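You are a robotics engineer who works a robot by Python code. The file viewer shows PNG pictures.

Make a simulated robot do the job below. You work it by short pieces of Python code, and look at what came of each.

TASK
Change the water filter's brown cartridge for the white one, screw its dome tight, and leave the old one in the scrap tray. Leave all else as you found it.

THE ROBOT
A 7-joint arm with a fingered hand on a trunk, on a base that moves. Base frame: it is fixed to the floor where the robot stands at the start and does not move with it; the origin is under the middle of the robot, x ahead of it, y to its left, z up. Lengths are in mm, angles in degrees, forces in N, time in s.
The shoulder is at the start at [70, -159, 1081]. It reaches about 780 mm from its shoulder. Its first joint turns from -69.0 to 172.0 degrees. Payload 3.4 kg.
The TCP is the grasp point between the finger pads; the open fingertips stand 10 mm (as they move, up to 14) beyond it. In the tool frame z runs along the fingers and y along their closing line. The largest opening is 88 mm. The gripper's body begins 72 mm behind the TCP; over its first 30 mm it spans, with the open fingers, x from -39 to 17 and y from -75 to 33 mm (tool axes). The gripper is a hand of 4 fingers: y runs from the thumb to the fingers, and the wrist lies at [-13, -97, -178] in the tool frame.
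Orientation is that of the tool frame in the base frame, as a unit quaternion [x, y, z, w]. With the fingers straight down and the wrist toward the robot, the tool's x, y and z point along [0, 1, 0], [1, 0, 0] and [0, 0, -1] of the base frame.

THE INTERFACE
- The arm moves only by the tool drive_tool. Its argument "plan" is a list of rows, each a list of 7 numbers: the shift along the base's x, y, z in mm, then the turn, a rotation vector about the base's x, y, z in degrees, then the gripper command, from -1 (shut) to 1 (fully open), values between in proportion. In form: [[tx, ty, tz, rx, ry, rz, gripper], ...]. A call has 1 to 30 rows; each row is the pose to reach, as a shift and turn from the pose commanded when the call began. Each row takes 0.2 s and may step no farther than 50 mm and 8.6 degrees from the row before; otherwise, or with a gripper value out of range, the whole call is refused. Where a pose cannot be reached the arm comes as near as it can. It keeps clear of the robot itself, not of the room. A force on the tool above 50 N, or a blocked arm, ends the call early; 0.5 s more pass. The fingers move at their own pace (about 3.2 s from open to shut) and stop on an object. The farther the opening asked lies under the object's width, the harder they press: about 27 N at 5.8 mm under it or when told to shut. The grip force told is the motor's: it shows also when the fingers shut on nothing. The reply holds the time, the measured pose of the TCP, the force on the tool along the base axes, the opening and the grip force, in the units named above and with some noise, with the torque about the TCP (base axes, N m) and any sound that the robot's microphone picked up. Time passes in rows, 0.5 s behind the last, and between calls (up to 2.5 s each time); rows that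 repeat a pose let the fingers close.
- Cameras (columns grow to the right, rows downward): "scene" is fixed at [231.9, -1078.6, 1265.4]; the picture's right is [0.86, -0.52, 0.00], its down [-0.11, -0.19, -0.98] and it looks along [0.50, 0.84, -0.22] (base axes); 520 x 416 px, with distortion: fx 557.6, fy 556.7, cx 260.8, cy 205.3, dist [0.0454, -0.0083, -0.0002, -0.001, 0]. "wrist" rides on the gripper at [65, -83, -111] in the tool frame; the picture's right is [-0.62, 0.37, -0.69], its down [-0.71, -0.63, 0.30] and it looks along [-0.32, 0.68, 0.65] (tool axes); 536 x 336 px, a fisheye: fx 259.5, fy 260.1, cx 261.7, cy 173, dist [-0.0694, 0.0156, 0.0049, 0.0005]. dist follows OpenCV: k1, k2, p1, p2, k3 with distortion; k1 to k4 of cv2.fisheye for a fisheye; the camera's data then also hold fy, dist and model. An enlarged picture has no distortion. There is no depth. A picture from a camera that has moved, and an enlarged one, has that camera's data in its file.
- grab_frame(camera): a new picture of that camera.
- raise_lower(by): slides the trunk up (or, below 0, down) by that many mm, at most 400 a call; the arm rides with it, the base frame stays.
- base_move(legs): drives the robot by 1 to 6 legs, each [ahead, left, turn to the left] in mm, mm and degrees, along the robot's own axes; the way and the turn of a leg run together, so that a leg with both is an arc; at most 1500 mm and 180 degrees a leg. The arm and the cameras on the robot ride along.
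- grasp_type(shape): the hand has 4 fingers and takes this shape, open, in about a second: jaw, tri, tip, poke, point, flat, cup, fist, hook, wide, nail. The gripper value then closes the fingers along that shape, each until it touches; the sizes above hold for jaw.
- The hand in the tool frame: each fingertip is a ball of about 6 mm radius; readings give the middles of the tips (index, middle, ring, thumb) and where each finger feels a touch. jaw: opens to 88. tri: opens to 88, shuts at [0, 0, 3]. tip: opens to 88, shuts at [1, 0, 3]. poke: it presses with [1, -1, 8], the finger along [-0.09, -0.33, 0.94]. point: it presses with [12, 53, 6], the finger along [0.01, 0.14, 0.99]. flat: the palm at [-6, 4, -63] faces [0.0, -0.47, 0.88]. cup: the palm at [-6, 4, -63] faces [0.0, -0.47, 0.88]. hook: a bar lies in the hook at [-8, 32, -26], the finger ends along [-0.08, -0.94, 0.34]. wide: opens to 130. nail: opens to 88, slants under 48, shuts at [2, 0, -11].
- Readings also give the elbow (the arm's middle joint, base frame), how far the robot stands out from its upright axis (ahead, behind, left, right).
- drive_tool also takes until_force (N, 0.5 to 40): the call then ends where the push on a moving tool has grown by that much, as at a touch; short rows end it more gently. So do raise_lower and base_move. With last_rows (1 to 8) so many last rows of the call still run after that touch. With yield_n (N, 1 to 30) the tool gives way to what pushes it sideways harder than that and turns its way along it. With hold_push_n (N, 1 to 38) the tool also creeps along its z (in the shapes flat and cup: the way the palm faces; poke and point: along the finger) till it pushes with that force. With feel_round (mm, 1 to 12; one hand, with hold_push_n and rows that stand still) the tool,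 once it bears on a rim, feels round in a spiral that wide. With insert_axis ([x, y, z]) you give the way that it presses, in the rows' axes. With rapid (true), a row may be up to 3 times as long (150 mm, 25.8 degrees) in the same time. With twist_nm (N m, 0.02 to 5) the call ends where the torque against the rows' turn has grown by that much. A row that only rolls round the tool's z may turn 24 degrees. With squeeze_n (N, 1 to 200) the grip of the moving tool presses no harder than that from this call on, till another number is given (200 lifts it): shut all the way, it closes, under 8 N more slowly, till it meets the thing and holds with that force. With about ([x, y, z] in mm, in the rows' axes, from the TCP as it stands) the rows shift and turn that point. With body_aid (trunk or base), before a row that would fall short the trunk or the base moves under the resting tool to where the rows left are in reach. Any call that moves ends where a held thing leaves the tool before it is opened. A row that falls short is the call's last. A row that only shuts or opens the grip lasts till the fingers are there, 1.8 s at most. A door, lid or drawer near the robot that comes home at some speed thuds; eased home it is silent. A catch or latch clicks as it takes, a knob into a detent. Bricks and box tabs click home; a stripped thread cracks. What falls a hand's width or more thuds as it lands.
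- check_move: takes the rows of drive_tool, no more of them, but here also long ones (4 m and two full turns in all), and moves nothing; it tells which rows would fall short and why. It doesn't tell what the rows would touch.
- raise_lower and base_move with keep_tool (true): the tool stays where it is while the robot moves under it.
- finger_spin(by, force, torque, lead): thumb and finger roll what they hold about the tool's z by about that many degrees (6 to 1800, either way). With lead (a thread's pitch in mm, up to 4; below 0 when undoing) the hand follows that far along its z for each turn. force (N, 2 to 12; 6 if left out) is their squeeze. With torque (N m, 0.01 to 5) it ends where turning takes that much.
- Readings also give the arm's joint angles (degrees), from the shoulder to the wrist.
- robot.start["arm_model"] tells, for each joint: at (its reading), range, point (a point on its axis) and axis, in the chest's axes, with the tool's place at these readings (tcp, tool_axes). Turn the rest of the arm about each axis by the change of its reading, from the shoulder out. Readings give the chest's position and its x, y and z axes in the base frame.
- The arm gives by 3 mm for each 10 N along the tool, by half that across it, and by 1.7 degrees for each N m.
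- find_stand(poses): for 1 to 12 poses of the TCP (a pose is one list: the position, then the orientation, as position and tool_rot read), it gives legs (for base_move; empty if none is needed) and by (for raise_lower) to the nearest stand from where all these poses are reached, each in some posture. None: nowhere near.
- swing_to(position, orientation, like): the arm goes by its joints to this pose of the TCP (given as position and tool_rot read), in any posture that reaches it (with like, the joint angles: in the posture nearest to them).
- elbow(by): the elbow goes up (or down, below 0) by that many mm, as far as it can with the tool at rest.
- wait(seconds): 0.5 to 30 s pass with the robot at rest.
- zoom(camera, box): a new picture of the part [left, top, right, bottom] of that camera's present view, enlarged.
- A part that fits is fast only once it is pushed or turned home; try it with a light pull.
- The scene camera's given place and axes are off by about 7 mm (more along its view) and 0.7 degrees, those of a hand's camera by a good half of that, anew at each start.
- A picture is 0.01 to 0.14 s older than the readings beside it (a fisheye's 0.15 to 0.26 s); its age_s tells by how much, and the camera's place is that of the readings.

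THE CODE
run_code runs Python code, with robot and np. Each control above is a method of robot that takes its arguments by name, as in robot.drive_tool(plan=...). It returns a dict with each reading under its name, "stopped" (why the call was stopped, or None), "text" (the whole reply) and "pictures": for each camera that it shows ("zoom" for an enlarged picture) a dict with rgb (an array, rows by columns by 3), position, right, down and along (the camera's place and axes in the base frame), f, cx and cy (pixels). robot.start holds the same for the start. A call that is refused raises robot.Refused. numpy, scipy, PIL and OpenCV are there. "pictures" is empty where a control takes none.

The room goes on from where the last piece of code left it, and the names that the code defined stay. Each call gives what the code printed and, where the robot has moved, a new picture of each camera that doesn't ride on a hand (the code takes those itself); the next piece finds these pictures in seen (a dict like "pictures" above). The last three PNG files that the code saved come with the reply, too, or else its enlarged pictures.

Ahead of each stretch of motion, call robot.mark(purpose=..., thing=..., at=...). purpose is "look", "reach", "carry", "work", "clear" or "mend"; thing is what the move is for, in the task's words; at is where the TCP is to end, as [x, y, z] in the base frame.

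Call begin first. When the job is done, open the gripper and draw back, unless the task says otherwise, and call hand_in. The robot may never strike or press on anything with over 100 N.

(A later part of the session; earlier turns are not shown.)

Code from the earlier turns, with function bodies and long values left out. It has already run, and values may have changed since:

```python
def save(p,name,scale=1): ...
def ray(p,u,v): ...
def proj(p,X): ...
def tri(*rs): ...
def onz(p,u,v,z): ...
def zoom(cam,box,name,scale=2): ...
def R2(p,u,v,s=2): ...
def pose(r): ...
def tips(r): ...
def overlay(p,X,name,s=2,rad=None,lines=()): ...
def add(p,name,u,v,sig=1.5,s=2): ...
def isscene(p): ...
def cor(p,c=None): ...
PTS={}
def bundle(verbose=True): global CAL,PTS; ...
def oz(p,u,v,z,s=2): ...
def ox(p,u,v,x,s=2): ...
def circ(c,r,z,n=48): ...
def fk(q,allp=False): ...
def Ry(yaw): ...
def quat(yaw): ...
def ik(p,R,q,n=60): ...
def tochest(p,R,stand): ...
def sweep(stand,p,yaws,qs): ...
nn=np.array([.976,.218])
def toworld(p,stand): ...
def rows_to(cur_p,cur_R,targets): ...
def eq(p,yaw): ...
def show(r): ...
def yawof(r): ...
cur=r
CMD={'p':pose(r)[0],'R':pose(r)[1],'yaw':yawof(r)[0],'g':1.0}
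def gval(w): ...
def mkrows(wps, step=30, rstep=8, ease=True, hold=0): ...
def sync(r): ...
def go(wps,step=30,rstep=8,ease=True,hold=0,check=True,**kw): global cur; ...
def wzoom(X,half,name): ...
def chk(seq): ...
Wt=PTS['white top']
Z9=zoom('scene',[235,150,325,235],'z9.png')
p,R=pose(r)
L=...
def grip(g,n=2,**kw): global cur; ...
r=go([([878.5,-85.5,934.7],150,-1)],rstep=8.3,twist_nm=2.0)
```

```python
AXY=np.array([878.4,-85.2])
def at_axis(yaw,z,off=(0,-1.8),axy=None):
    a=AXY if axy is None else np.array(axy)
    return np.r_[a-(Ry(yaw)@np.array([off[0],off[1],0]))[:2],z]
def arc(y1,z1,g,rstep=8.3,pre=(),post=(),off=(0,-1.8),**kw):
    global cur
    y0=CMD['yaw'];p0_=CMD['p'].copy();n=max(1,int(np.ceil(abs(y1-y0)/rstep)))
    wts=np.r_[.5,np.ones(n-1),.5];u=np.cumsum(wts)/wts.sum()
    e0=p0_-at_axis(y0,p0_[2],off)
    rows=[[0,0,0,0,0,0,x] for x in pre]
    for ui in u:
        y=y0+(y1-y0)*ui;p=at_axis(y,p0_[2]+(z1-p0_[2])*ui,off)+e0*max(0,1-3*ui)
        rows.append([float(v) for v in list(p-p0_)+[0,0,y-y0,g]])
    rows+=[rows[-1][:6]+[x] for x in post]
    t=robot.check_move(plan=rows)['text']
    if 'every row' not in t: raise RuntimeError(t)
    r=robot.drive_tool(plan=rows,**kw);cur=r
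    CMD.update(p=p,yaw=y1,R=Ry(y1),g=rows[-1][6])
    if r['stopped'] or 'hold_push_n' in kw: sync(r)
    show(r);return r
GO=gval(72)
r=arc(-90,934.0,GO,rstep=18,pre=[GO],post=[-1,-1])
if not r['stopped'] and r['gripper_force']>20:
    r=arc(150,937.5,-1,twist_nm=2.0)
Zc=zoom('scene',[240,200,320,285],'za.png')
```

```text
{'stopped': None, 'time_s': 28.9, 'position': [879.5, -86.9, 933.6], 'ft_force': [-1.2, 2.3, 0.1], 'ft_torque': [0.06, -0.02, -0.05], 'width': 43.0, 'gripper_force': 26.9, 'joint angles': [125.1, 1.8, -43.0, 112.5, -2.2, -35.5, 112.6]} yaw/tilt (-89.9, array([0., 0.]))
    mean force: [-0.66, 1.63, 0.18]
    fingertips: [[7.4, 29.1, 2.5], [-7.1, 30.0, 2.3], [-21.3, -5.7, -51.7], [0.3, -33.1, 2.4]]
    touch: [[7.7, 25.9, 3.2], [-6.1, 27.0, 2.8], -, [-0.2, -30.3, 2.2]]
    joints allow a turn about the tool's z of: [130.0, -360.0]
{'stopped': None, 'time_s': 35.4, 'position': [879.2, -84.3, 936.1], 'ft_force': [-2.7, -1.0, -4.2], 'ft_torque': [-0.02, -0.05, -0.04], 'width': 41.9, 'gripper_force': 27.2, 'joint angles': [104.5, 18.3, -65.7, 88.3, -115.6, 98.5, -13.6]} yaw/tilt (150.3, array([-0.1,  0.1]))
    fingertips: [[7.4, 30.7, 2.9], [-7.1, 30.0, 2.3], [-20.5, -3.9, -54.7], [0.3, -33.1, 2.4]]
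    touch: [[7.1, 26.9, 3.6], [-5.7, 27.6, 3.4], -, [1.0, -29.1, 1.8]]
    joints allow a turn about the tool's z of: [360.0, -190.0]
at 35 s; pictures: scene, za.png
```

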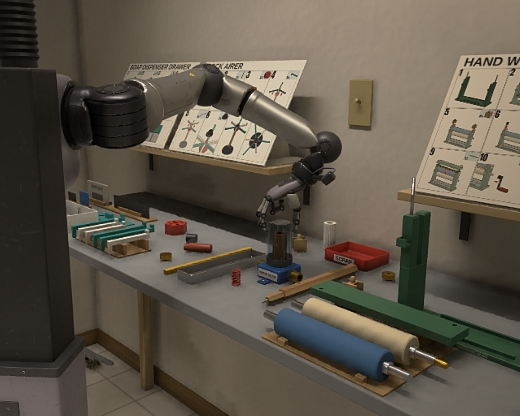

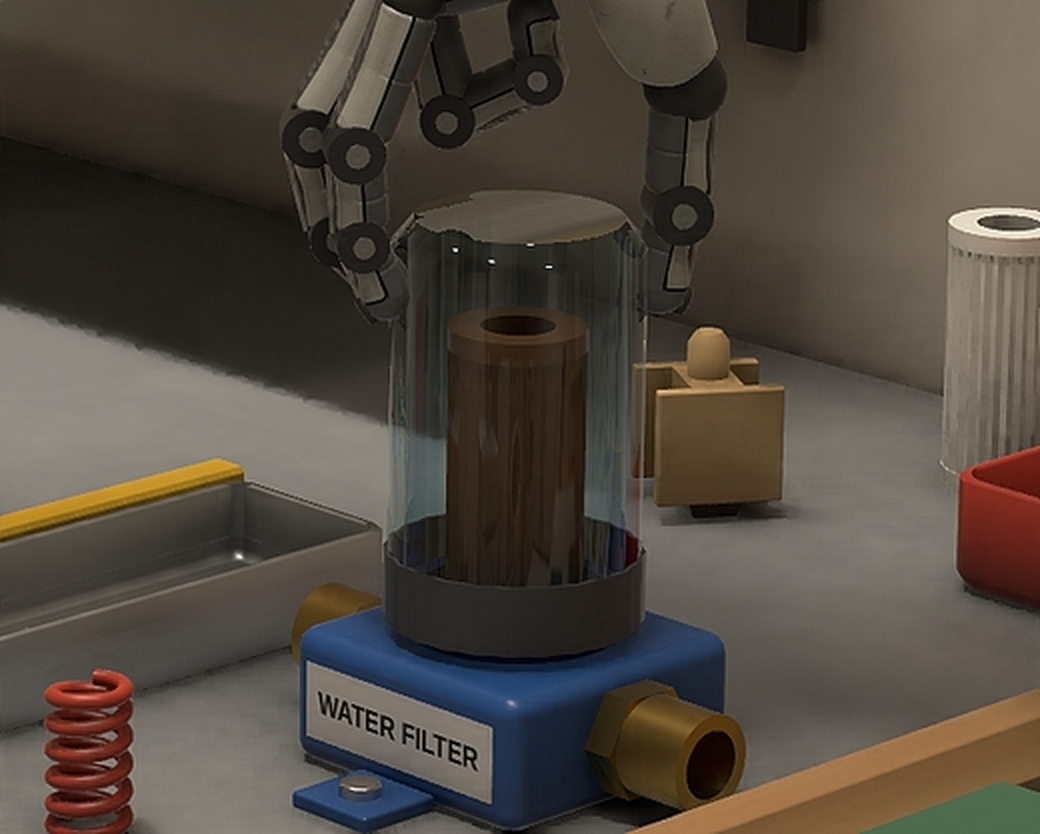

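```python
AXY=np.array([877.6,-85.0])
r=arc(-90,935.5,GO,rstep=18,pre=[GO],post=[-1,-1])
if not r['stopped'] and r['gripper_force']>20:
    r=arc(150,938.8,-1,twist_nm=2.0)
Zd=zoom('scene',[240,200,320,285],'za.png')
```

```text
{'stopped': None, 'time_s': 42.7, 'position': [877.8, -85.4, 935.5], 'ft_force': [1.7, 2.2, -0.2], 'ft_torque': [0.03, -0.03, -0.02], 'width': 43.4, 'gripper_force': 26.7, 'joint angles': [124.5, 0.6, -43.7, 112.8, 0.1, -35.5, 110.7]} yaw/tilt (-89.9, array([0., 0.]))
    mean force: [0.81, 1.91, 0.12]
    fingertips: [[7.4, 29.8, 3.5], [-8.6, 30.5, 3.3], [-20.8, -4.4, -53.2], [0.3, -33.1, 2.4]]
    touch: [[5.2, 26.9, 3.4], [-8.2, 27.0, 2.4], -, [0.2, -29.3, 3.0]]
    joints allow a turn about the tool's z of: [130.0, -360.0]
{'stopped': None, 'time_s': 49.2, 'position': [877.1, -83.7, 937.6], 'ft_force': [0.3, -2.2, -3.0], 'ft_torque': [-0.01, -0.06, -0.05], 'width': 41.7, 'gripper_force': 26.6, 'joint angles': [104.7, 17.9, -65.9, 88.8, -115.6, 98.4, -13.5]} yaw/tilt (149.9, array([-0.4, -0.1]))
    fingertips: [[6.9, 29.5, 3.2], [-8.3, 28.4, 2.9], [-21.1, -4.2, -54.2], [0.6, -32.6, 3.4]]
    touch: [[6.1, 26.1, 2.4], [-7.5, 25.7, 2.5], -, [1.0, -30.0, 2.7]]
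    joints allow a turn about the tool's z of: [360.0, -190.0]
at 49 s; pictures: scene, za.png
```

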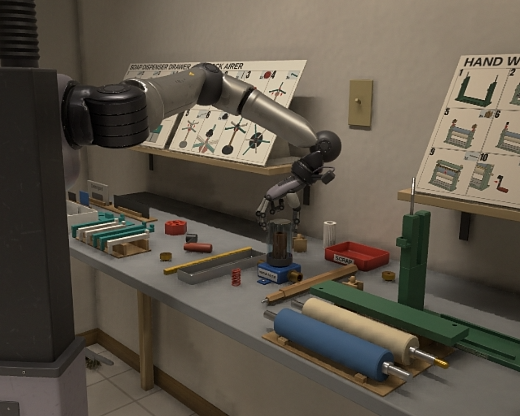

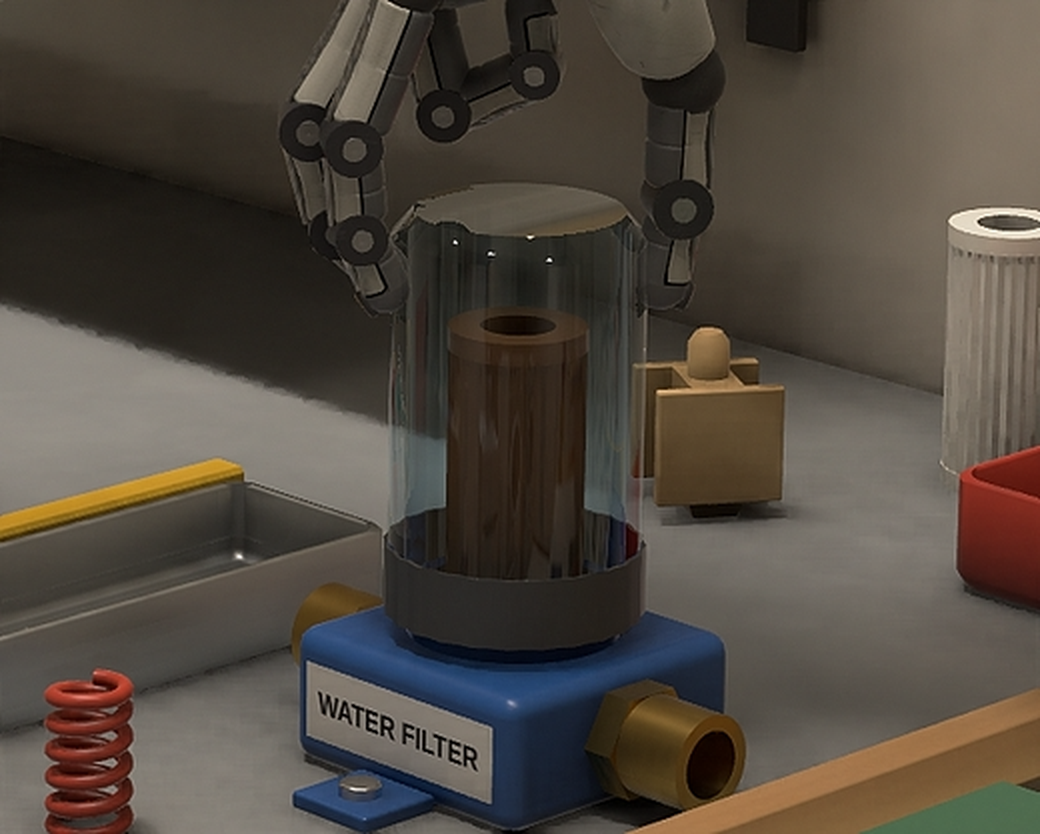

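```python
AXY=np.array([877.8,-85.1])
r=arc(-90,937.0,GO,rstep=18,pre=[GO],post=[-1,-1])
if not r['stopped'] and r['gripper_force']>20:
    r=arc(150,940.5,-1,twist_nm=2.0)
Ze=zoom('scene',[240,200,320,285],'za.png')
```

```text
{'stopped': None, 'time_s': 56.1, 'position': [879.8, -85.1, 937.3], 'ft_force': [0.4, 1.7, 0.3], 'ft_torque': [0.03, -0.05, 0.04], 'width': 43.4, 'gripper_force': 26.9, 'joint angles': [125.3, 1.2, -43.3, 112.7, -1.7, -35.6, 112.2]} yaw/tilt (-89.9, array([0.2, 0.1]))
    mean force: [0.68, 1.92, 0.2]
    fingertips: [[7.5, 29.7, 2.7], [-7.9, 30.4, 3.5], [-21.2, -6.5, -52.3], [0.0, -31.7, 3.2]]
    touch: [[6.0, 27.2, 3.4], [-8.1, 28.0, 2.7], -, [-0.2, -29.1, 3.0]]
    joints allow a turn about the tool's z of: [130.0, -360.0]
{'stopped': None, 'time_s': 62.6, 'position': [876.8, -84.7, 939.5], 'ft_force': [0.4, -2.2, -5.3], 'ft_torque': [0.01, 0.01, -0.05], 'width': 41.6, 'gripper_force': 26.6, 'joint angles': [104.8, 18.0, -66.1, 88.9, -115.7, 98.5, -13.3]} yaw/tilt (149.6, array([-0.3, -0.2]))
    fingertips: [[7.6, 29.8, 3.7], [-6.9, 29.4, 3.2], [-21.1, -3.4, -55.0], [0.0, -31.7, 3.2]]
    touch: [[7.0, 26.7, 2.8], [-6.2, 27.6, 4.1], -, [0.2, -29.3, 2.6]]
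    joints allow a turn about the tool's z of: [360.0, -190.0]
at 63 s; pictures: scene, za.png
```

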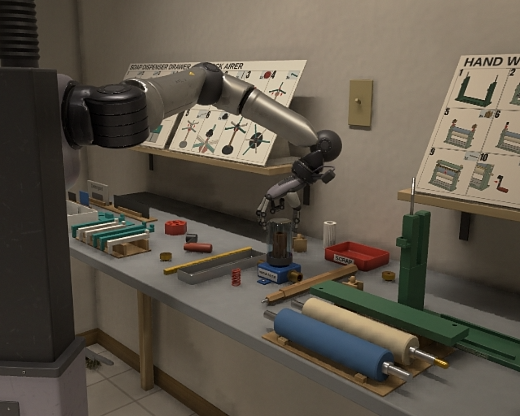

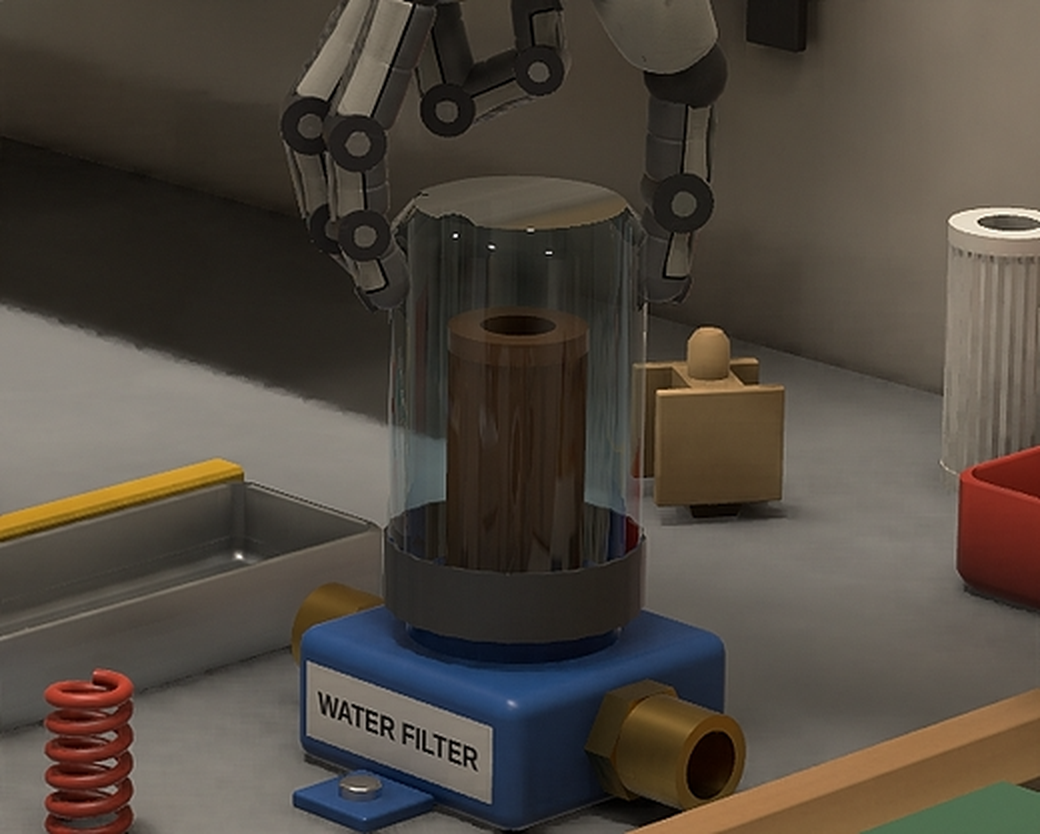

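```python
r=arc(-90,938.6,GO,rstep=18,pre=[GO],post=[-1,-1])
if not r['stopped'] and r['gripper_force']>20:
    r=arc(60,941.6,-1,twist_nm=2.0)
    if r['ft_force'][2]<-2.5 and not r['stopped']:
        r=arc(150,942.4,-1,twist_nm=2.0)
Zf=zoom('scene',[240,200,320,285],'za.png')
```

```text
{'stopped': None, 'time_s': 70.4, 'position': [877.7, -85.5, 939.6], 'ft_force': [-0.1, 0.1, -0.3], 'ft_torque': [0.05, -0.02, 0.05], 'width': 44.5, 'gripper_force': 27.2, 'joint angles': [126.0, 1.5, -43.2, 112.9, -2.6, -35.9, 112.5]} yaw/tilt (-90.0, array([0. , 0.1]))
    mean force: [-0.67, 0.41, -0.11]
    fingertips: [[6.7, 28.9, 3.3], [-7.8, 29.0, 2.5], [-21.3, -7.0, -51.9], [0.3, -32.7, 2.7]]
    touch: [[6.9, 25.7, 2.5], [-6.8, 25.4, 2.0], -, [0.4, -30.3, 2.8]]
    joints allow a turn about the tool's z of: [130.0, -360.0]
{'stopped': None, 'time_s': 75.0, 'position': [880.2, -82.9, 942.2], 'ft_force': [0.3, 0.0, -0.9], 'ft_torque': [-0.03, 0.0, 0.0], 'width': 44.0, 'gripper_force': 27.0, 'joint angles': [116.9, 16.0, -66.9, 120.3, -73.9, 79.8, 35.5]} yaw/tilt (60.3, array([-0.1, -0.1]))
    fingertips: [[6.7, 28.9, 3.3], [-5.9, 28.9, 3.3], [-20.8, -4.3, -55.3], [0.3, -32.7, 2.7]]
    touch: [[7.3, 25.9, 3.4], [-5.3, 25.8, 3.7], -, [0.9, -30.1, 3.3]]
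    joints allow a turn about the tool's z of: [280.0, -280.0]
at 75 s; pictures: scene, za.png
```

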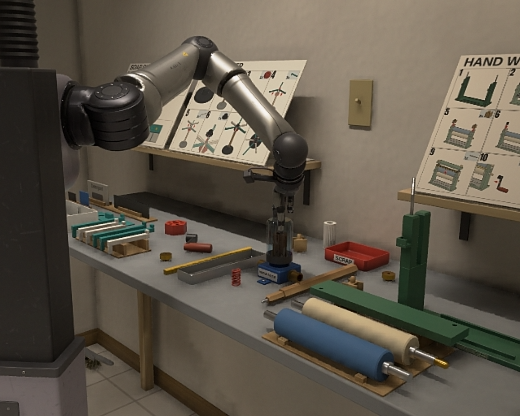

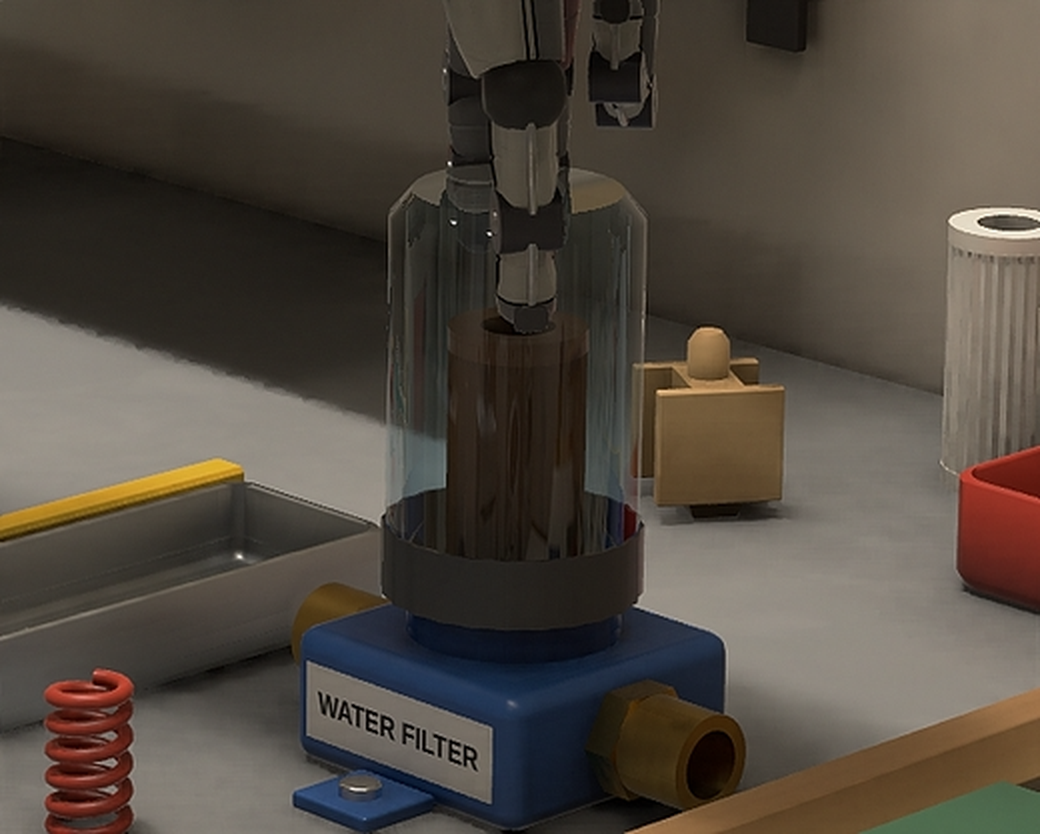

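```python
PARK=np.array([982.,-48.])
robot.mark(purpose='carry',thing="water filter's dome",at=[982,-48,900])
x,y=CMD['p'][:2]
r=go([([x,y,1008],60,-1),([900,-76,1020],60,-1),([950,-58,1005],60,-1),([982,-48,945],60,-1),([982,-48,906],60,-1)],step=20)
if not r['stopped']:
    r=go([([982,-48,895],60,-1)],step=1.5,ease=False,until_force=2.5)
Zg=zoom('scene',[255,190,355,290],'za.png')
WZg=wzoom([982,-48,850],90,'wz.png')
```

```text
{'stopped': None, 'time_s': 78.2, 'position': [982.0, -46.6, 906.3], 'ft_force': [-0.3, 0.0, -0.5], 'ft_torque': [0.0, -0.02, 0.02], 'width': 44.0, 'gripper_force': 26.8, 'joint angles': [107.1, 21.8, -59.6, 92.9, -71.4, 72.3, 52.6]} yaw/tilt (60.2, array([-0.1, -0.1]))
    fingertips: [[6.7, 28.9, 3.3], [-5.9, 28.9, 3.3], [-20.8, -4.3, -55.3], [0.3, -32.7, 2.7]]
    touch: [[7.3, 26.3, 2.3], [-6.3, 26.1, 3.2], -, [1.3, -29.6, 2.9]]
    joints allow a turn about the tool's z of: [230.0, -290.0]
{'stopped': "stopped in row 7: the force on the tool changed by as much as was asked; the commanded pose now lies on the row's line, as far along as the tool got", 'time_s': 80.2, 'position': [982.3, -47.2, 900.2], 'ft_force': [0.0, 0.0, 0.2], 'ft_torque': [0.04, -0.02, 0.0], 'width': 44.0, 'gripper_force': 26.9, 'joint angles': [106.4, 22.2, -58.9, 92.3, -70.9, 71.8, 52.3]} yaw/tilt (60.2, array([-0.1, -0.2]))
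    fingertips: [[6.7, 28.9, 3.3], [-5.9, 28.9, 3.3], [-20.8, -4.3, -55.3], [0.3, -32.7, 2.7]]
    touch: [[6.8, 25.8, 3.1], [-6.1, 26.2, 2.6], -, [0.7, -30.0, 2.3]]
    joints allow a turn about the tool's z of: [230.0, -290.0]
    stopped in row 7: the force on the tool changed by as much as was asked; the commanded pose now lies on the row's line, as far along as the tool got
at 80 s; pictures: scene, za.png, wz.png
```

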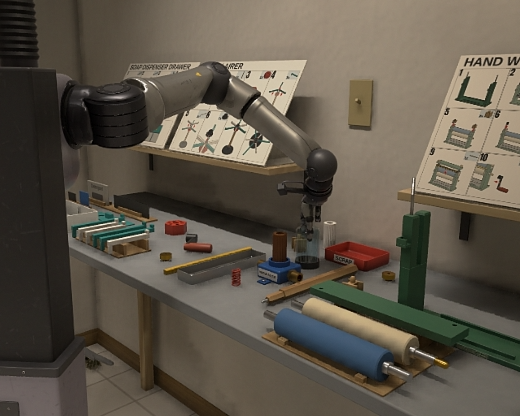

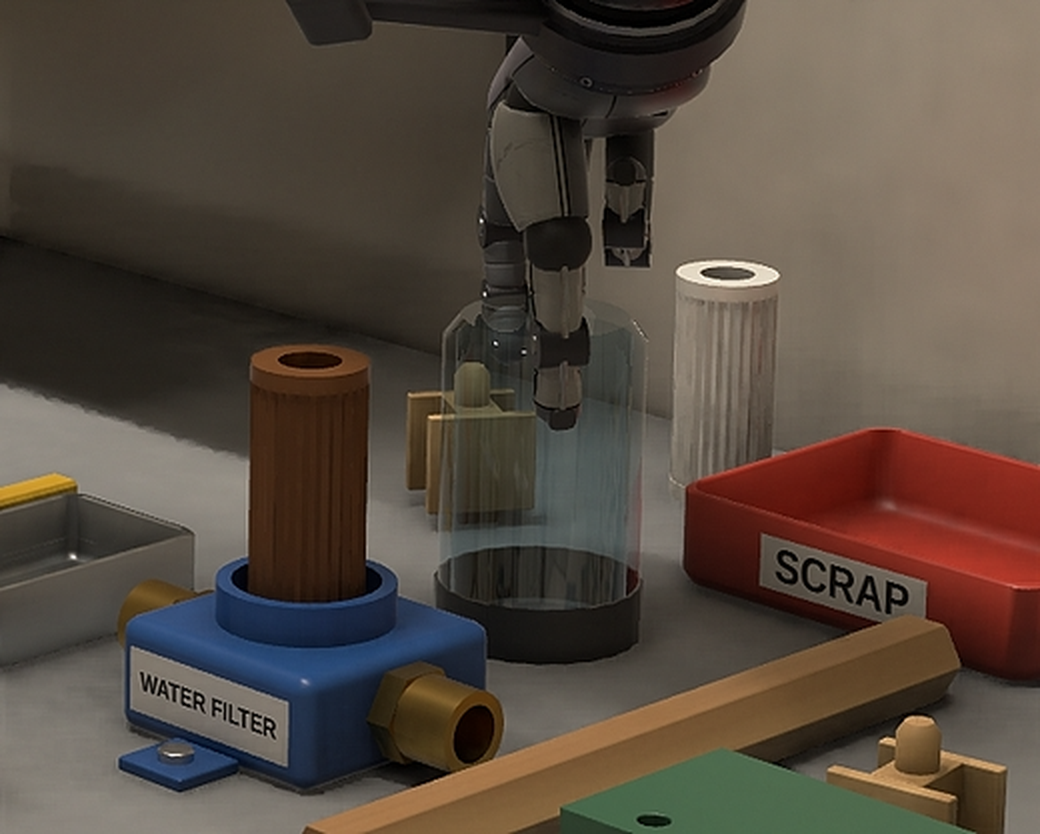

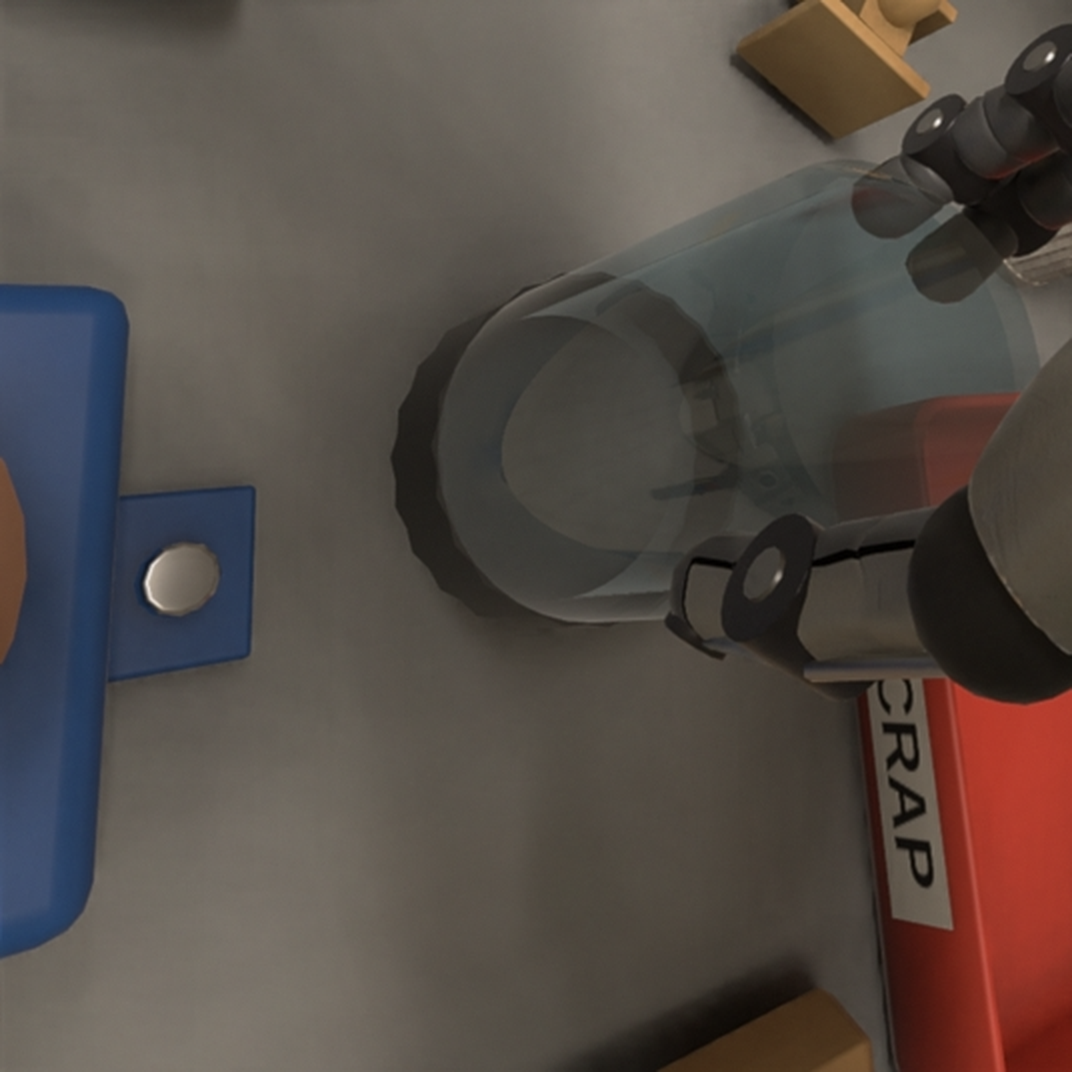

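```python
DOME_TCP=np.array([982.2,-47.0,900.2])
CMD['p']=np.array([982.2,-47.0,900.1]);CMD['yaw']=60.2;CMD['R']=Ry(60.2)
robot.mark(purpose='clear',thing="water filter's dome",at=[982,-47,935])
r=grip(GO,1)
robot.mark(purpose='reach',thing="brown cartridge",at=[879.2,-84.1,909.5])
AXY=np.array([878.5,-85.4]);B=at_axis(60,909.5,(0,-1.5))
r=go([([982,-47,930],60,GO),([960,-55,945],60,GO),([900,-77,950],60,gval(52)),([B[0],B[1],935],60,gval(52)),(B,60,gval(46))],step=18)
if not r['stopped'] and np.linalg.norm(r['ft_force'])<3:
    r=grip(-1,3,squeeze_n=20)
rB=r
Zh=zoom('scene',[240,200,320,285],'za.png')
WZh=wzoom([878.8,-86,905],75,'wz.png')
```

```text
{'stopped': None, 'time_s': 81.7, 'position': [982.0, -47.7, 900.2], 'ft_force': [0.7, 0.3, -0.1], 'ft_torque': [0.03, 0.02, -0.01], 'width': 74.3, 'gripper_force': 0.0, 'joint angles': [106.4, 22.3, -58.9, 92.4, -70.9, 71.9, 52.2]} yaw/tilt (60.2, array([-0.1, -0.2]))
    mean force: [0.2, -0.04, 0.19]
    fingertips: [[6.5, 40.7, 4.3], [-7.5, 42.0, 4.0], [-20.9, -6.0, -46.8], [-0.6, -43.3, 2.8]]
    joints allow a turn about the tool's z of: [230.0, -290.0]
{'stopped': None, 'time_s': 84.5, 'position': [879.4, -84.9, 909.0], 'ft_force': [-0.5, 0.4, 1.1], 'ft_torque': [0.01, 0.01, -0.01], 'width': 46.7, 'gripper_force': 0.0, 'joint angles': [113.0, 19.1, -62.0, 118.3, -69.5, 78.4, 32.9]} yaw/tilt (59.7, array([-0.3, -0.1]))
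    fingertips: [[6.7, 29.7, 3.7], [-7.2, 29.2, 2.4], [-21.9, -6.3, -45.7], [-0.3, -29.9, 1.9]]
    joints allow a turn about the tool's z of: [280.0, -280.0]
{'stopped': None, 'time_s': 86.6, 'position': [879.5, -84.9, 908.9], 'ft_force': [-0.2, -0.1, -0.3], 'ft_torque': [0.03, 0.0, 0.01], 'width': 21.1, 'gripper_force': 19.4, 'joint angles': [113.0, 19.1, -62.0, 118.3, -69.5, 78.3, 32.9]} yaw/tilt (59.7, array([-0.3, -0.1]))
    mean force: [-0.2, 0.21, -0.12]
    fingertips: [[8.1, 16.1, 2.7], [-8.6, 16.2, 3.8], [-20.6, -6.4, -52.8], [-0.4, -20.2, 2.7]]
    touch: [[5.8, 13.0, 2.9], [-7.0, 13.1, 3.4], -, [-1.1, -16.3, 2.1]]
    joints allow a turn about the tool's z of: [280.0, -280.0]
at 87 s; pictures: scene, za.png, wz.png
```

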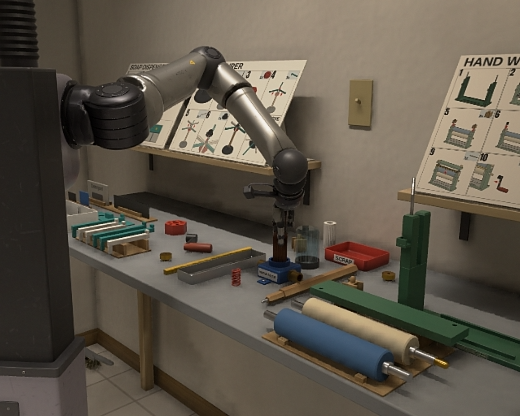

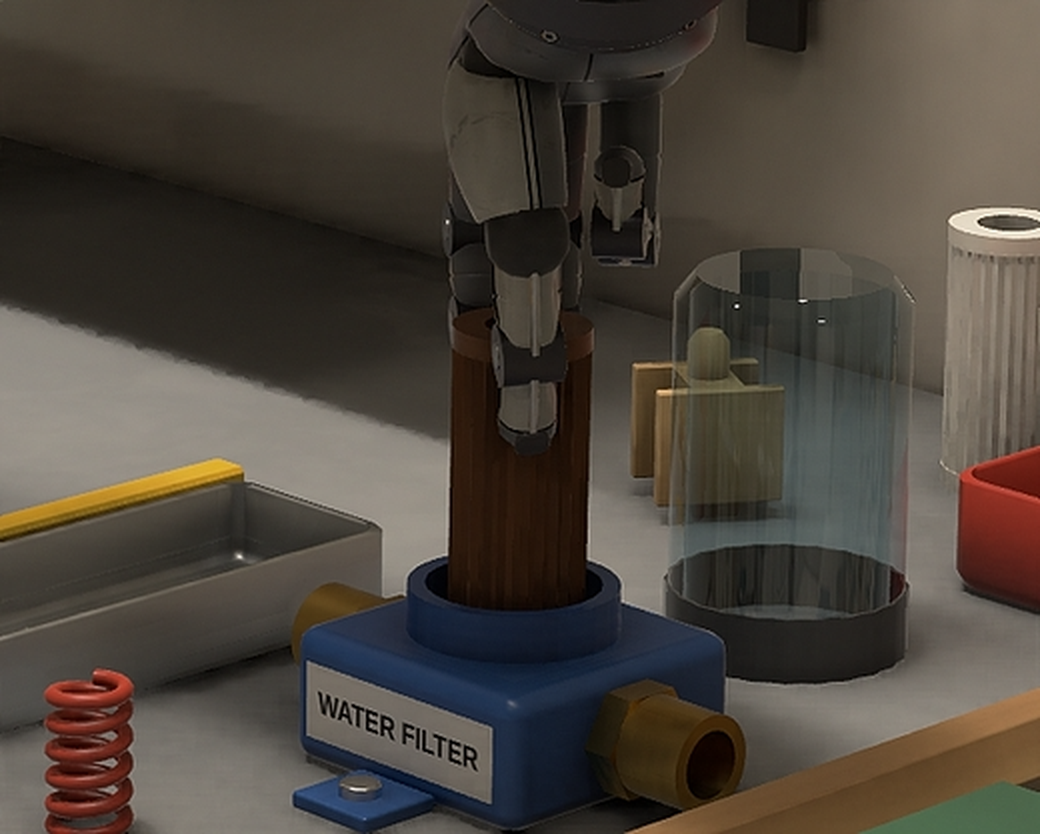

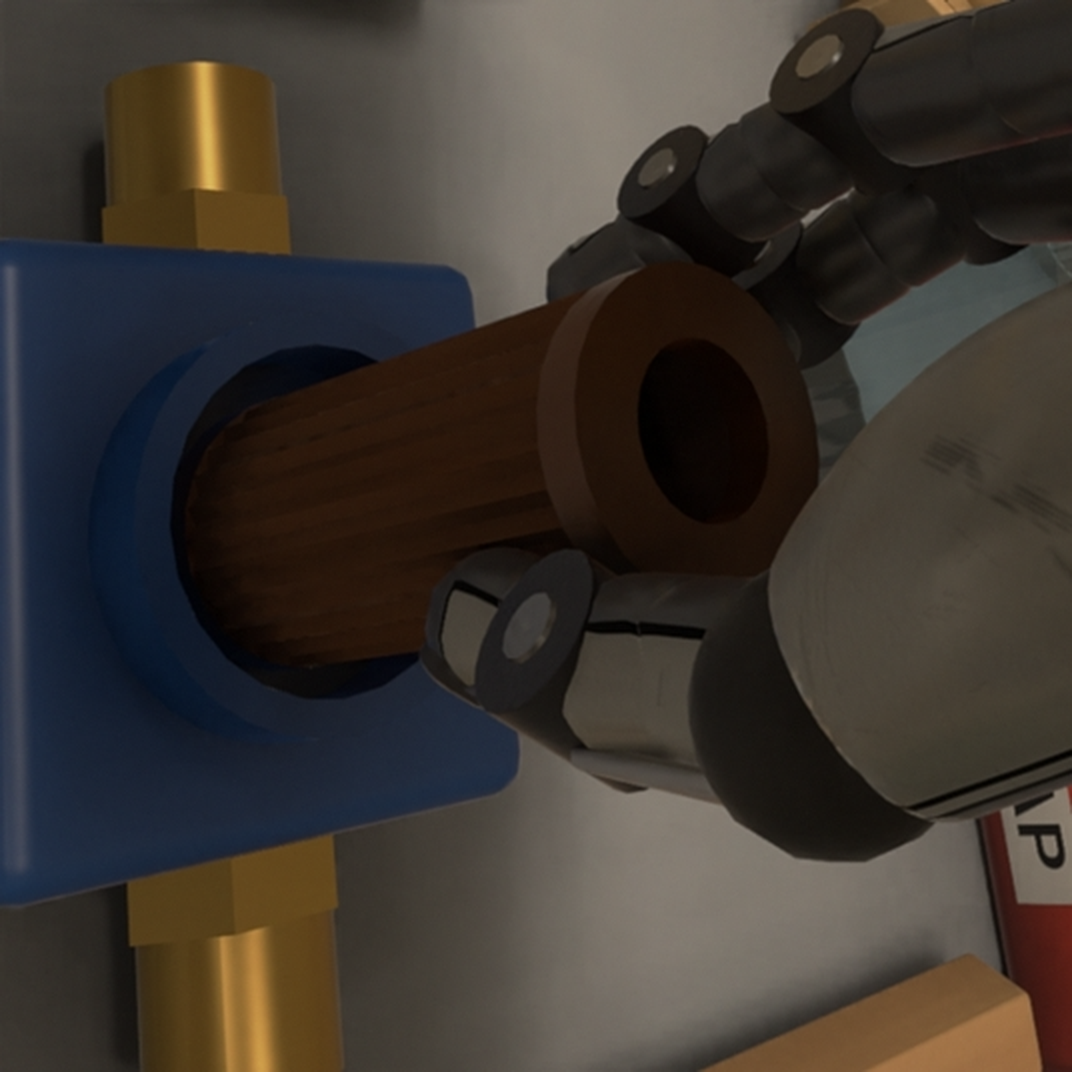

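```python
robot.mark(purpose='carry',thing="brown cartridge",at=[1100,-92,880])
x,y=CMD['p'][:2]
r=go([([x,y,958],60,-1),([905,-92,975],60,-1),([990,-108,968],58,-1),([1075,-97,942],55,-1),([1100,-92,912],55,-1),([1100,-92,887],55,-1)],step=22)
if not r['stopped']:
    r=go([([1100,-92,874],55,-1)],step=1.5,ease=False,until_force=2.5)
Zi=zoom('scene',[255,190,395,300],'za.png')
Zj=zoom('scene',[250,240,310,290],'zb.png')
Wi=robot.grab_frame(camera='wrist')['pictures']['wrist'];save(Wi,'w.png',2)
```

```text
{'stopped': None, 'time_s': 90.6, 'position': [1099.4, -93.4, 887.9], 'ft_force': [-0.5, 1.0, -0.7], 'ft_torque': [-0.04, 0.0, 0.0], 'width': 21.0, 'gripper_force': 19.7, 'joint angles': [90.5, 44.7, -54.2, 44.8, -77.2, 67.2, 79.5]} yaw/tilt (55.0, array([-0.1,  0. ]))
    fingertips: [[8.1, 16.1, 2.7], [-8.6, 16.2, 3.8], [-22.2, -3.5, -54.9], [-1.5, -20.2, 1.6]]
    touch: [[6.1, 13.5, 2.9], [-7.2, 12.6, 2.8], -, [-0.8, -17.0, 2.8]]
    joints allow a turn about the tool's z of: [70.0, -10.0]
{'stopped': "stopped in row 7: the force on the tool changed by as much as was asked; the commanded pose now lies on the row's line, as far along as the tool got", 'time_s': 92.6, 'position': [1099.9, -92.7, 880.8], 'ft_force': [-0.4, -0.1, 1.1], 'ft_torque': [-0.01, -0.01, 0.03], 'width': 20.0, 'gripper_force': 19.8, 'joint angles': [88.7, 45.4, -53.0, 42.9, -76.9, 66.7, 79.9]} yaw/tilt (54.8, array([-0.1,  0. ]))
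    fingertips: [[6.6, 15.9, 4.4], [-7.1, 16.3, 3.3], [-22.2, -3.5, -54.9], [0.0, -19.6, 1.5]]
    touch: [[5.1, 13.4, 3.6], [-6.2, 12.9, 2.8], -, [-0.9, -16.9, 2.6]]
    joints allow a turn about the tool's z of: [70.0, -10.0]
    stopped in row 7: the force on the tool changed by as much as was asked; the commanded pose now lies on the row's line, as far along as the tool got
at 93 s; pictures: scene, za.png, zb.png, w.png
```

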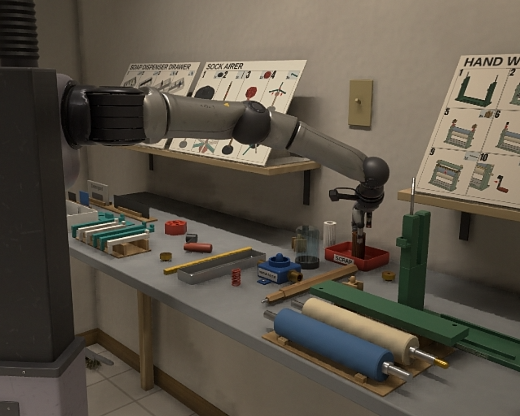

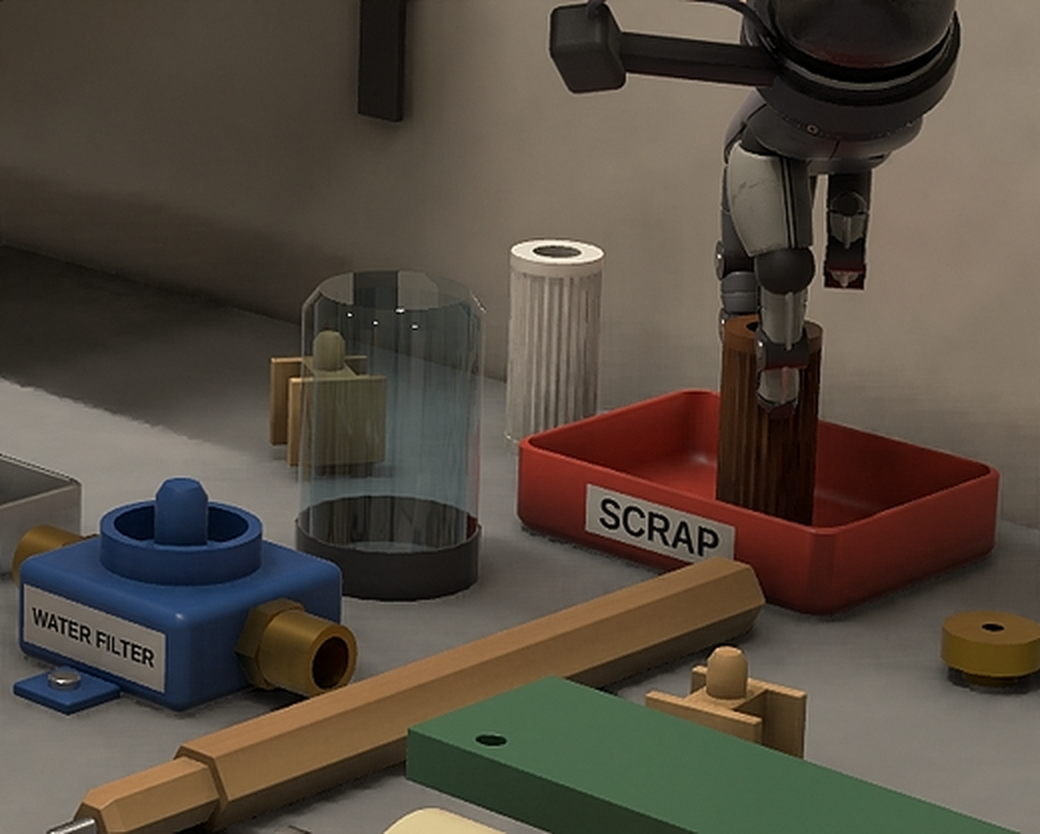

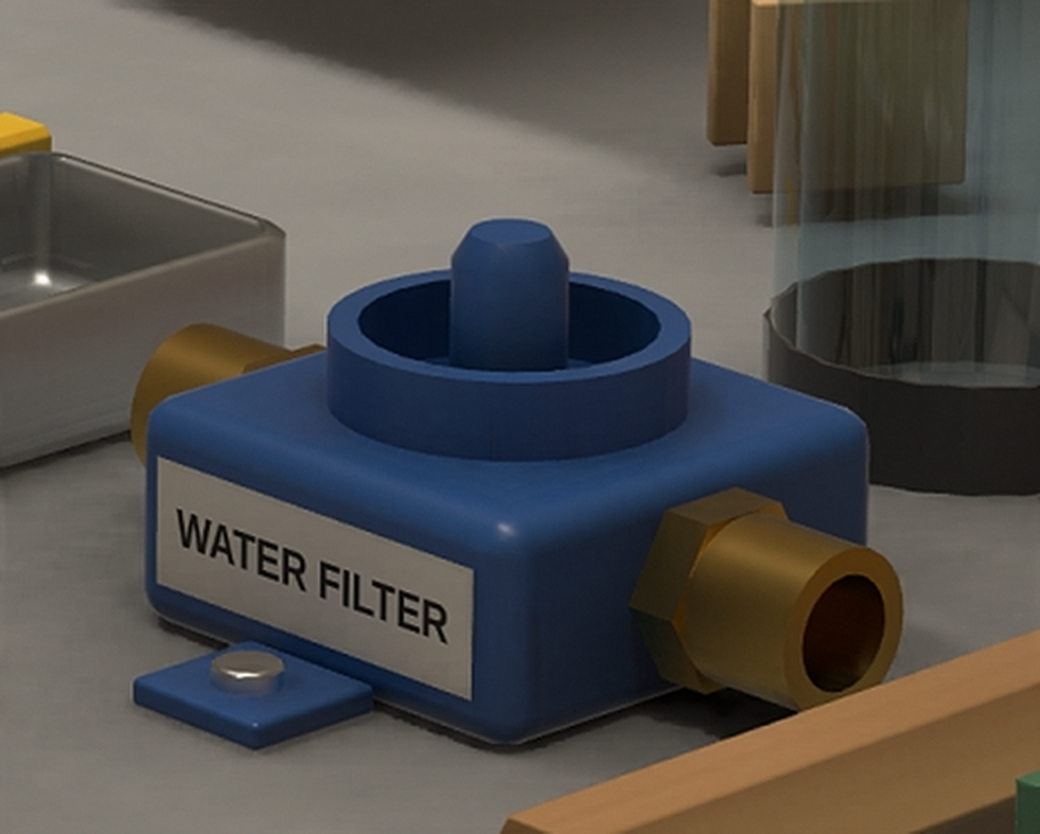

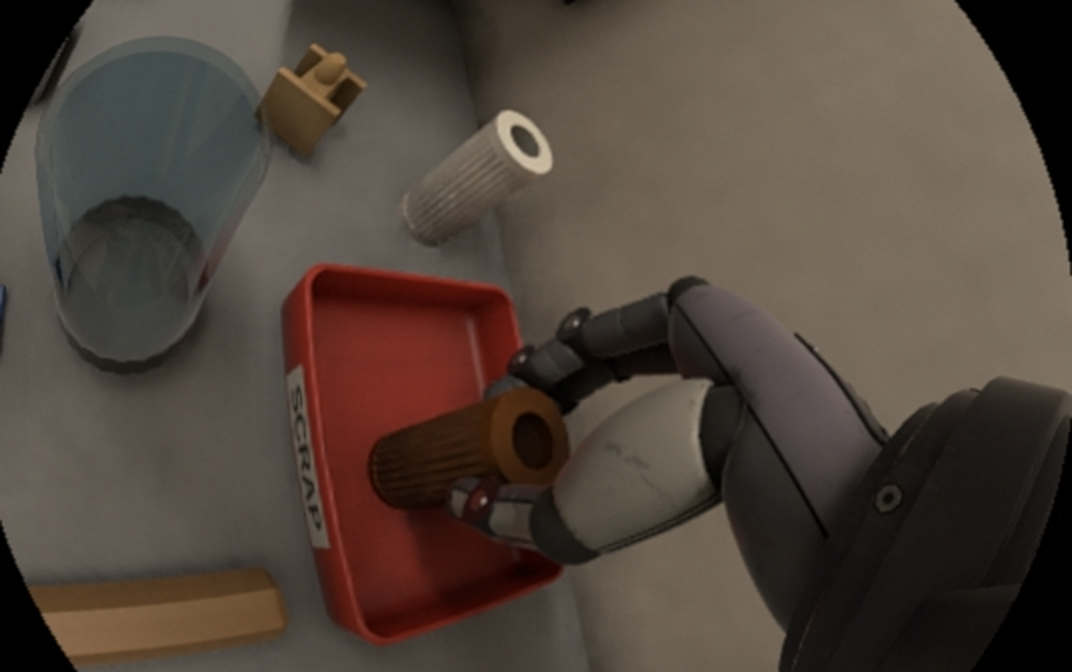

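```python
WZk=wzoom([1109,29,865],48,'wz.png')
overlay(cor(WZk),[Wt],'wz.png',lines=[circ(Wt,15.8,Wt[2]),circ(Wt,15.8,820.5)])
for yw in (40,48,55):
    P=at_axis(yw,877,(0,-1.8),Wt[:2])
    print(yw,chk([([1100,-92,912],55),([1102,-30,918],yw),([P[0],P[1],910],yw),(P,yw),([P[0],P[1],930],yw),([1060,10,975],yw),([879,-85,960],60)]))
print(cur['elbow'],cur['chest position'])
```

```text
40 every row is in reach
48 every row is in reach
55 every row is in reach
[803.3, -72.9, 1169.5] [356.3, -59.5, 1191.6]
at 93 s; pictures: scene, wz.png
```

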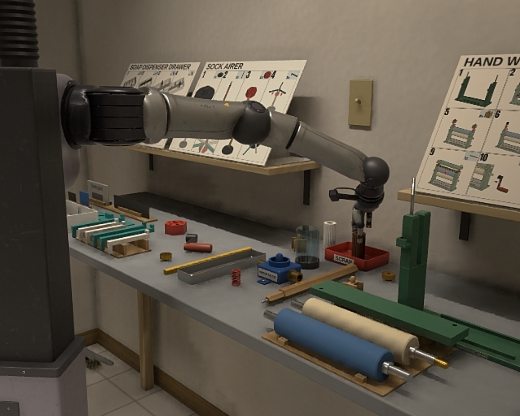

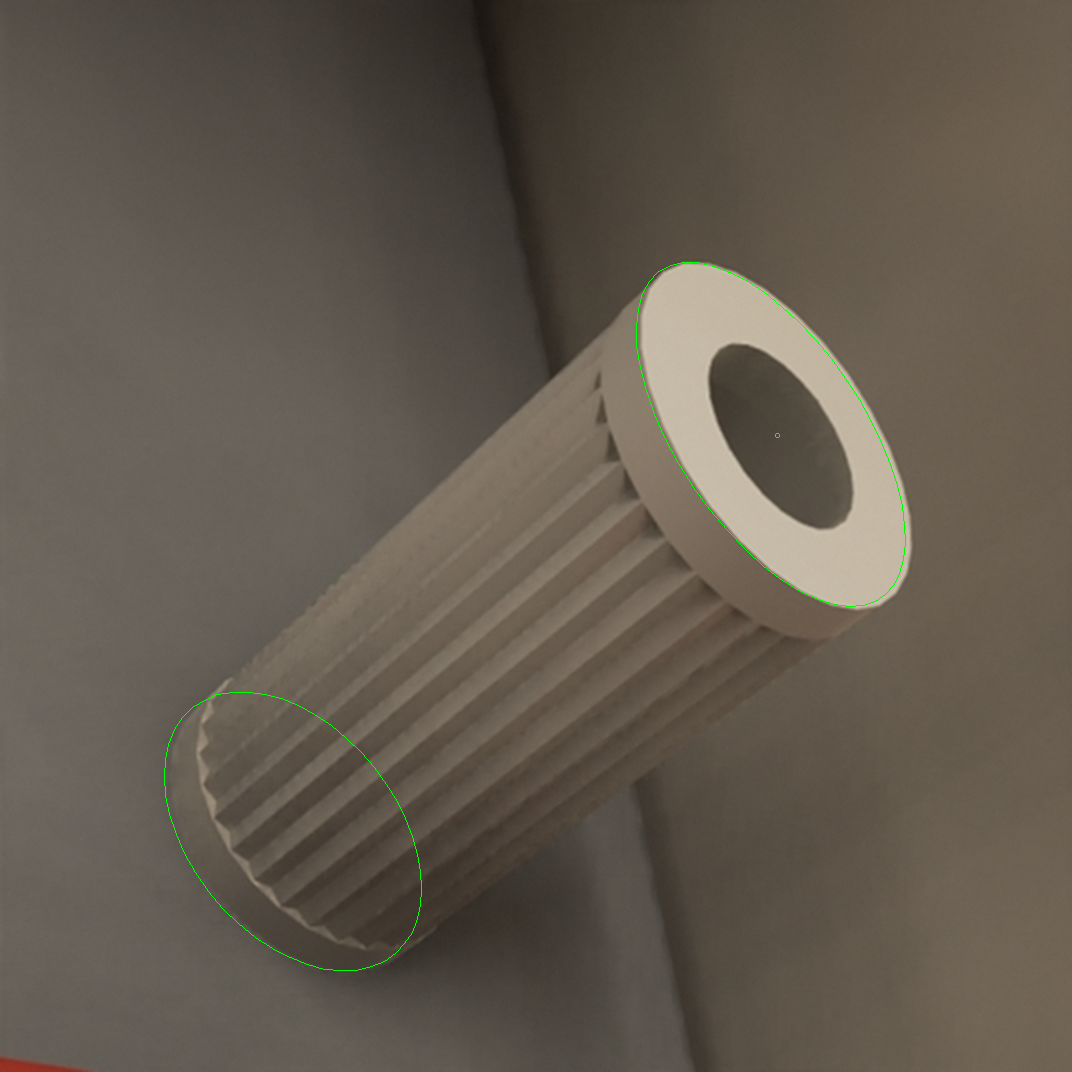

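```python
add(WZk,'white top',781,436,3);bundle(False);Wt=PTS['white top'];print(Wt,PTS['brown top'])
print('wall',[oz(WZk,u,v,820.5)[:2]@nn for u,v in[(497,150),(550,370),(690,1060)]],'white n',Wt[:2]@nn)
for yw in (60,64,68,72):
    P=at_axis(yw,878,(0,-1.8),Wt[:2])
    wp=[([1100,-92,910],55,0),([1101,-35,920],(55+yw)/2,0),([P[0],P[1],908],yw,0),(P,yw,0)]
    print(yw,robot.check_move(plan=mkrows(wp,16))['text'].split('\n')[0][:200])
    q,e=ik(*tochest(P,Ry(yw),(356.2,-59.3,54.4,1190)),np.array(cur['joint angles']));print(q.round(),e)
```

```text
[1109.53   29.12  892.36] [878.7  -85.72 924.37]
wall [np.float64(1141.332212093451), np.float64(1142.4471017467013), np.float64(1141.068659652834)] white n 1089.253532265567
60 every row is in reach
[ 84.  37. -52.  32. -77.  61.  91.] 2.833353348972001e-13
64 every row is in reach
[ 81.  40. -52.  24. -78.  64.  93.] 1.8651491957428388e-13
68 would fall short: row 13 (row 13: the arm is stretched; short by 8.0 mm and 0.0 degrees; the last pose is in reach with the trunk moved by -50.0 mm; with body_aid the robot looks for a place from whic
[ 77.  43. -48.  16. -81.  65.  94.] 2.824491443117257
72 would fall short: row 11, 12, 13 (row 11: the arm is stretched; short by 9.0 mm and 1.0 degrees; the last pose is in reach with the trunk moved by -50.0 mm; with body_aid the robot looks for a place f
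[ 81.  44. -39.  19. -92.  67.  88.] 12.15861309122565
at 93 s; pictures: scene
```

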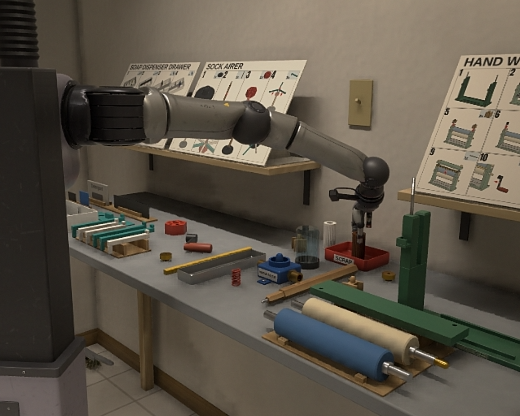

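```python
CMD['p']=np.array([1100,-92.3,880.6]);CMD['yaw']=55;CMD['R']=Ry(55)
G46=gval(46)
robot.mark(purpose='clear',thing="brown cartridge",at=[1100,-92,912])
r=grip(G46,2)
P=at_axis(62,877.5,(0,-1.8),Wt[:2])
robot.mark(purpose='reach',thing="white cartridge",at=[float(v) for v in P])
r=go([([1100,-92.3,912],55,G46),([1102,-32,925],58,G46),([P[0],P[1],910],62,G46),(P,62,G46)],step=14)
Zl=zoom('scene',[295,190,395,280],'za.png')
WZl=wzoom([1109,29,870],75,'wz.png')
p,R=pose(r);print('axis in tool',R.T@(oz(WZl,*((proj(cor(WZl),Wt)[0]+.5)*2-.5),Wt[2])-p))
overlay(cor(WZl),[Wt],'wz.png',lines=[circ(Wt,15.8,Wt[2]),circ(Wt,15.8,820.5)])
```

```text
{'stopped': None, 'time_s': 94.1, 'position': [1099.5, -92.7, 880.5], 'ft_force': [0.0, 0.3, 0.5], 'ft_torque': [0.0, 0.03, -0.04], 'width': 46.2, 'gripper_force': 0.0, 'joint angles': [88.9, 45.2, -53.1, 43.3, -76.9, 66.7, 79.7]} yaw/tilt (55.1, array([-0.1, -0.1]))
    mean force: [0.04, -0.36, 0.41]
    fingertips: [[7.5, 29.4, 3.9], [-6.8, 29.0, 3.1], [-21.0, -5.8, -47.8], [0.0, -30.0, 2.6]]
    joints allow a turn about the tool's z of: [70.0, -10.0]
{'stopped': None, 'time_s': 97.9, 'position': [1111.5, 30.6, 877.5], 'ft_force': [0.2, 0.0, -0.7], 'ft_torque': [-0.03, -0.01, -0.01], 'width': 46.1, 'gripper_force': 0.0, 'joint angles': [82.7, 38.0, -52.3, 28.7, -77.5, 62.3, 92.0]} yaw/tilt (61.9, array([ 0.1, -0.3]))
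    fingertips: [[7.5, 29.4, 3.9], [-6.8, 29.0, 3.1], [-21.3, -6.0, -46.4], [0.0, -30.0, 2.6]]
    joints allow a turn about the tool's z of: [70.0, 0.0]
axis in tool [  1.    -2.28 -14.86]
at 98 s; pictures: scene, za.png, wz.png
```

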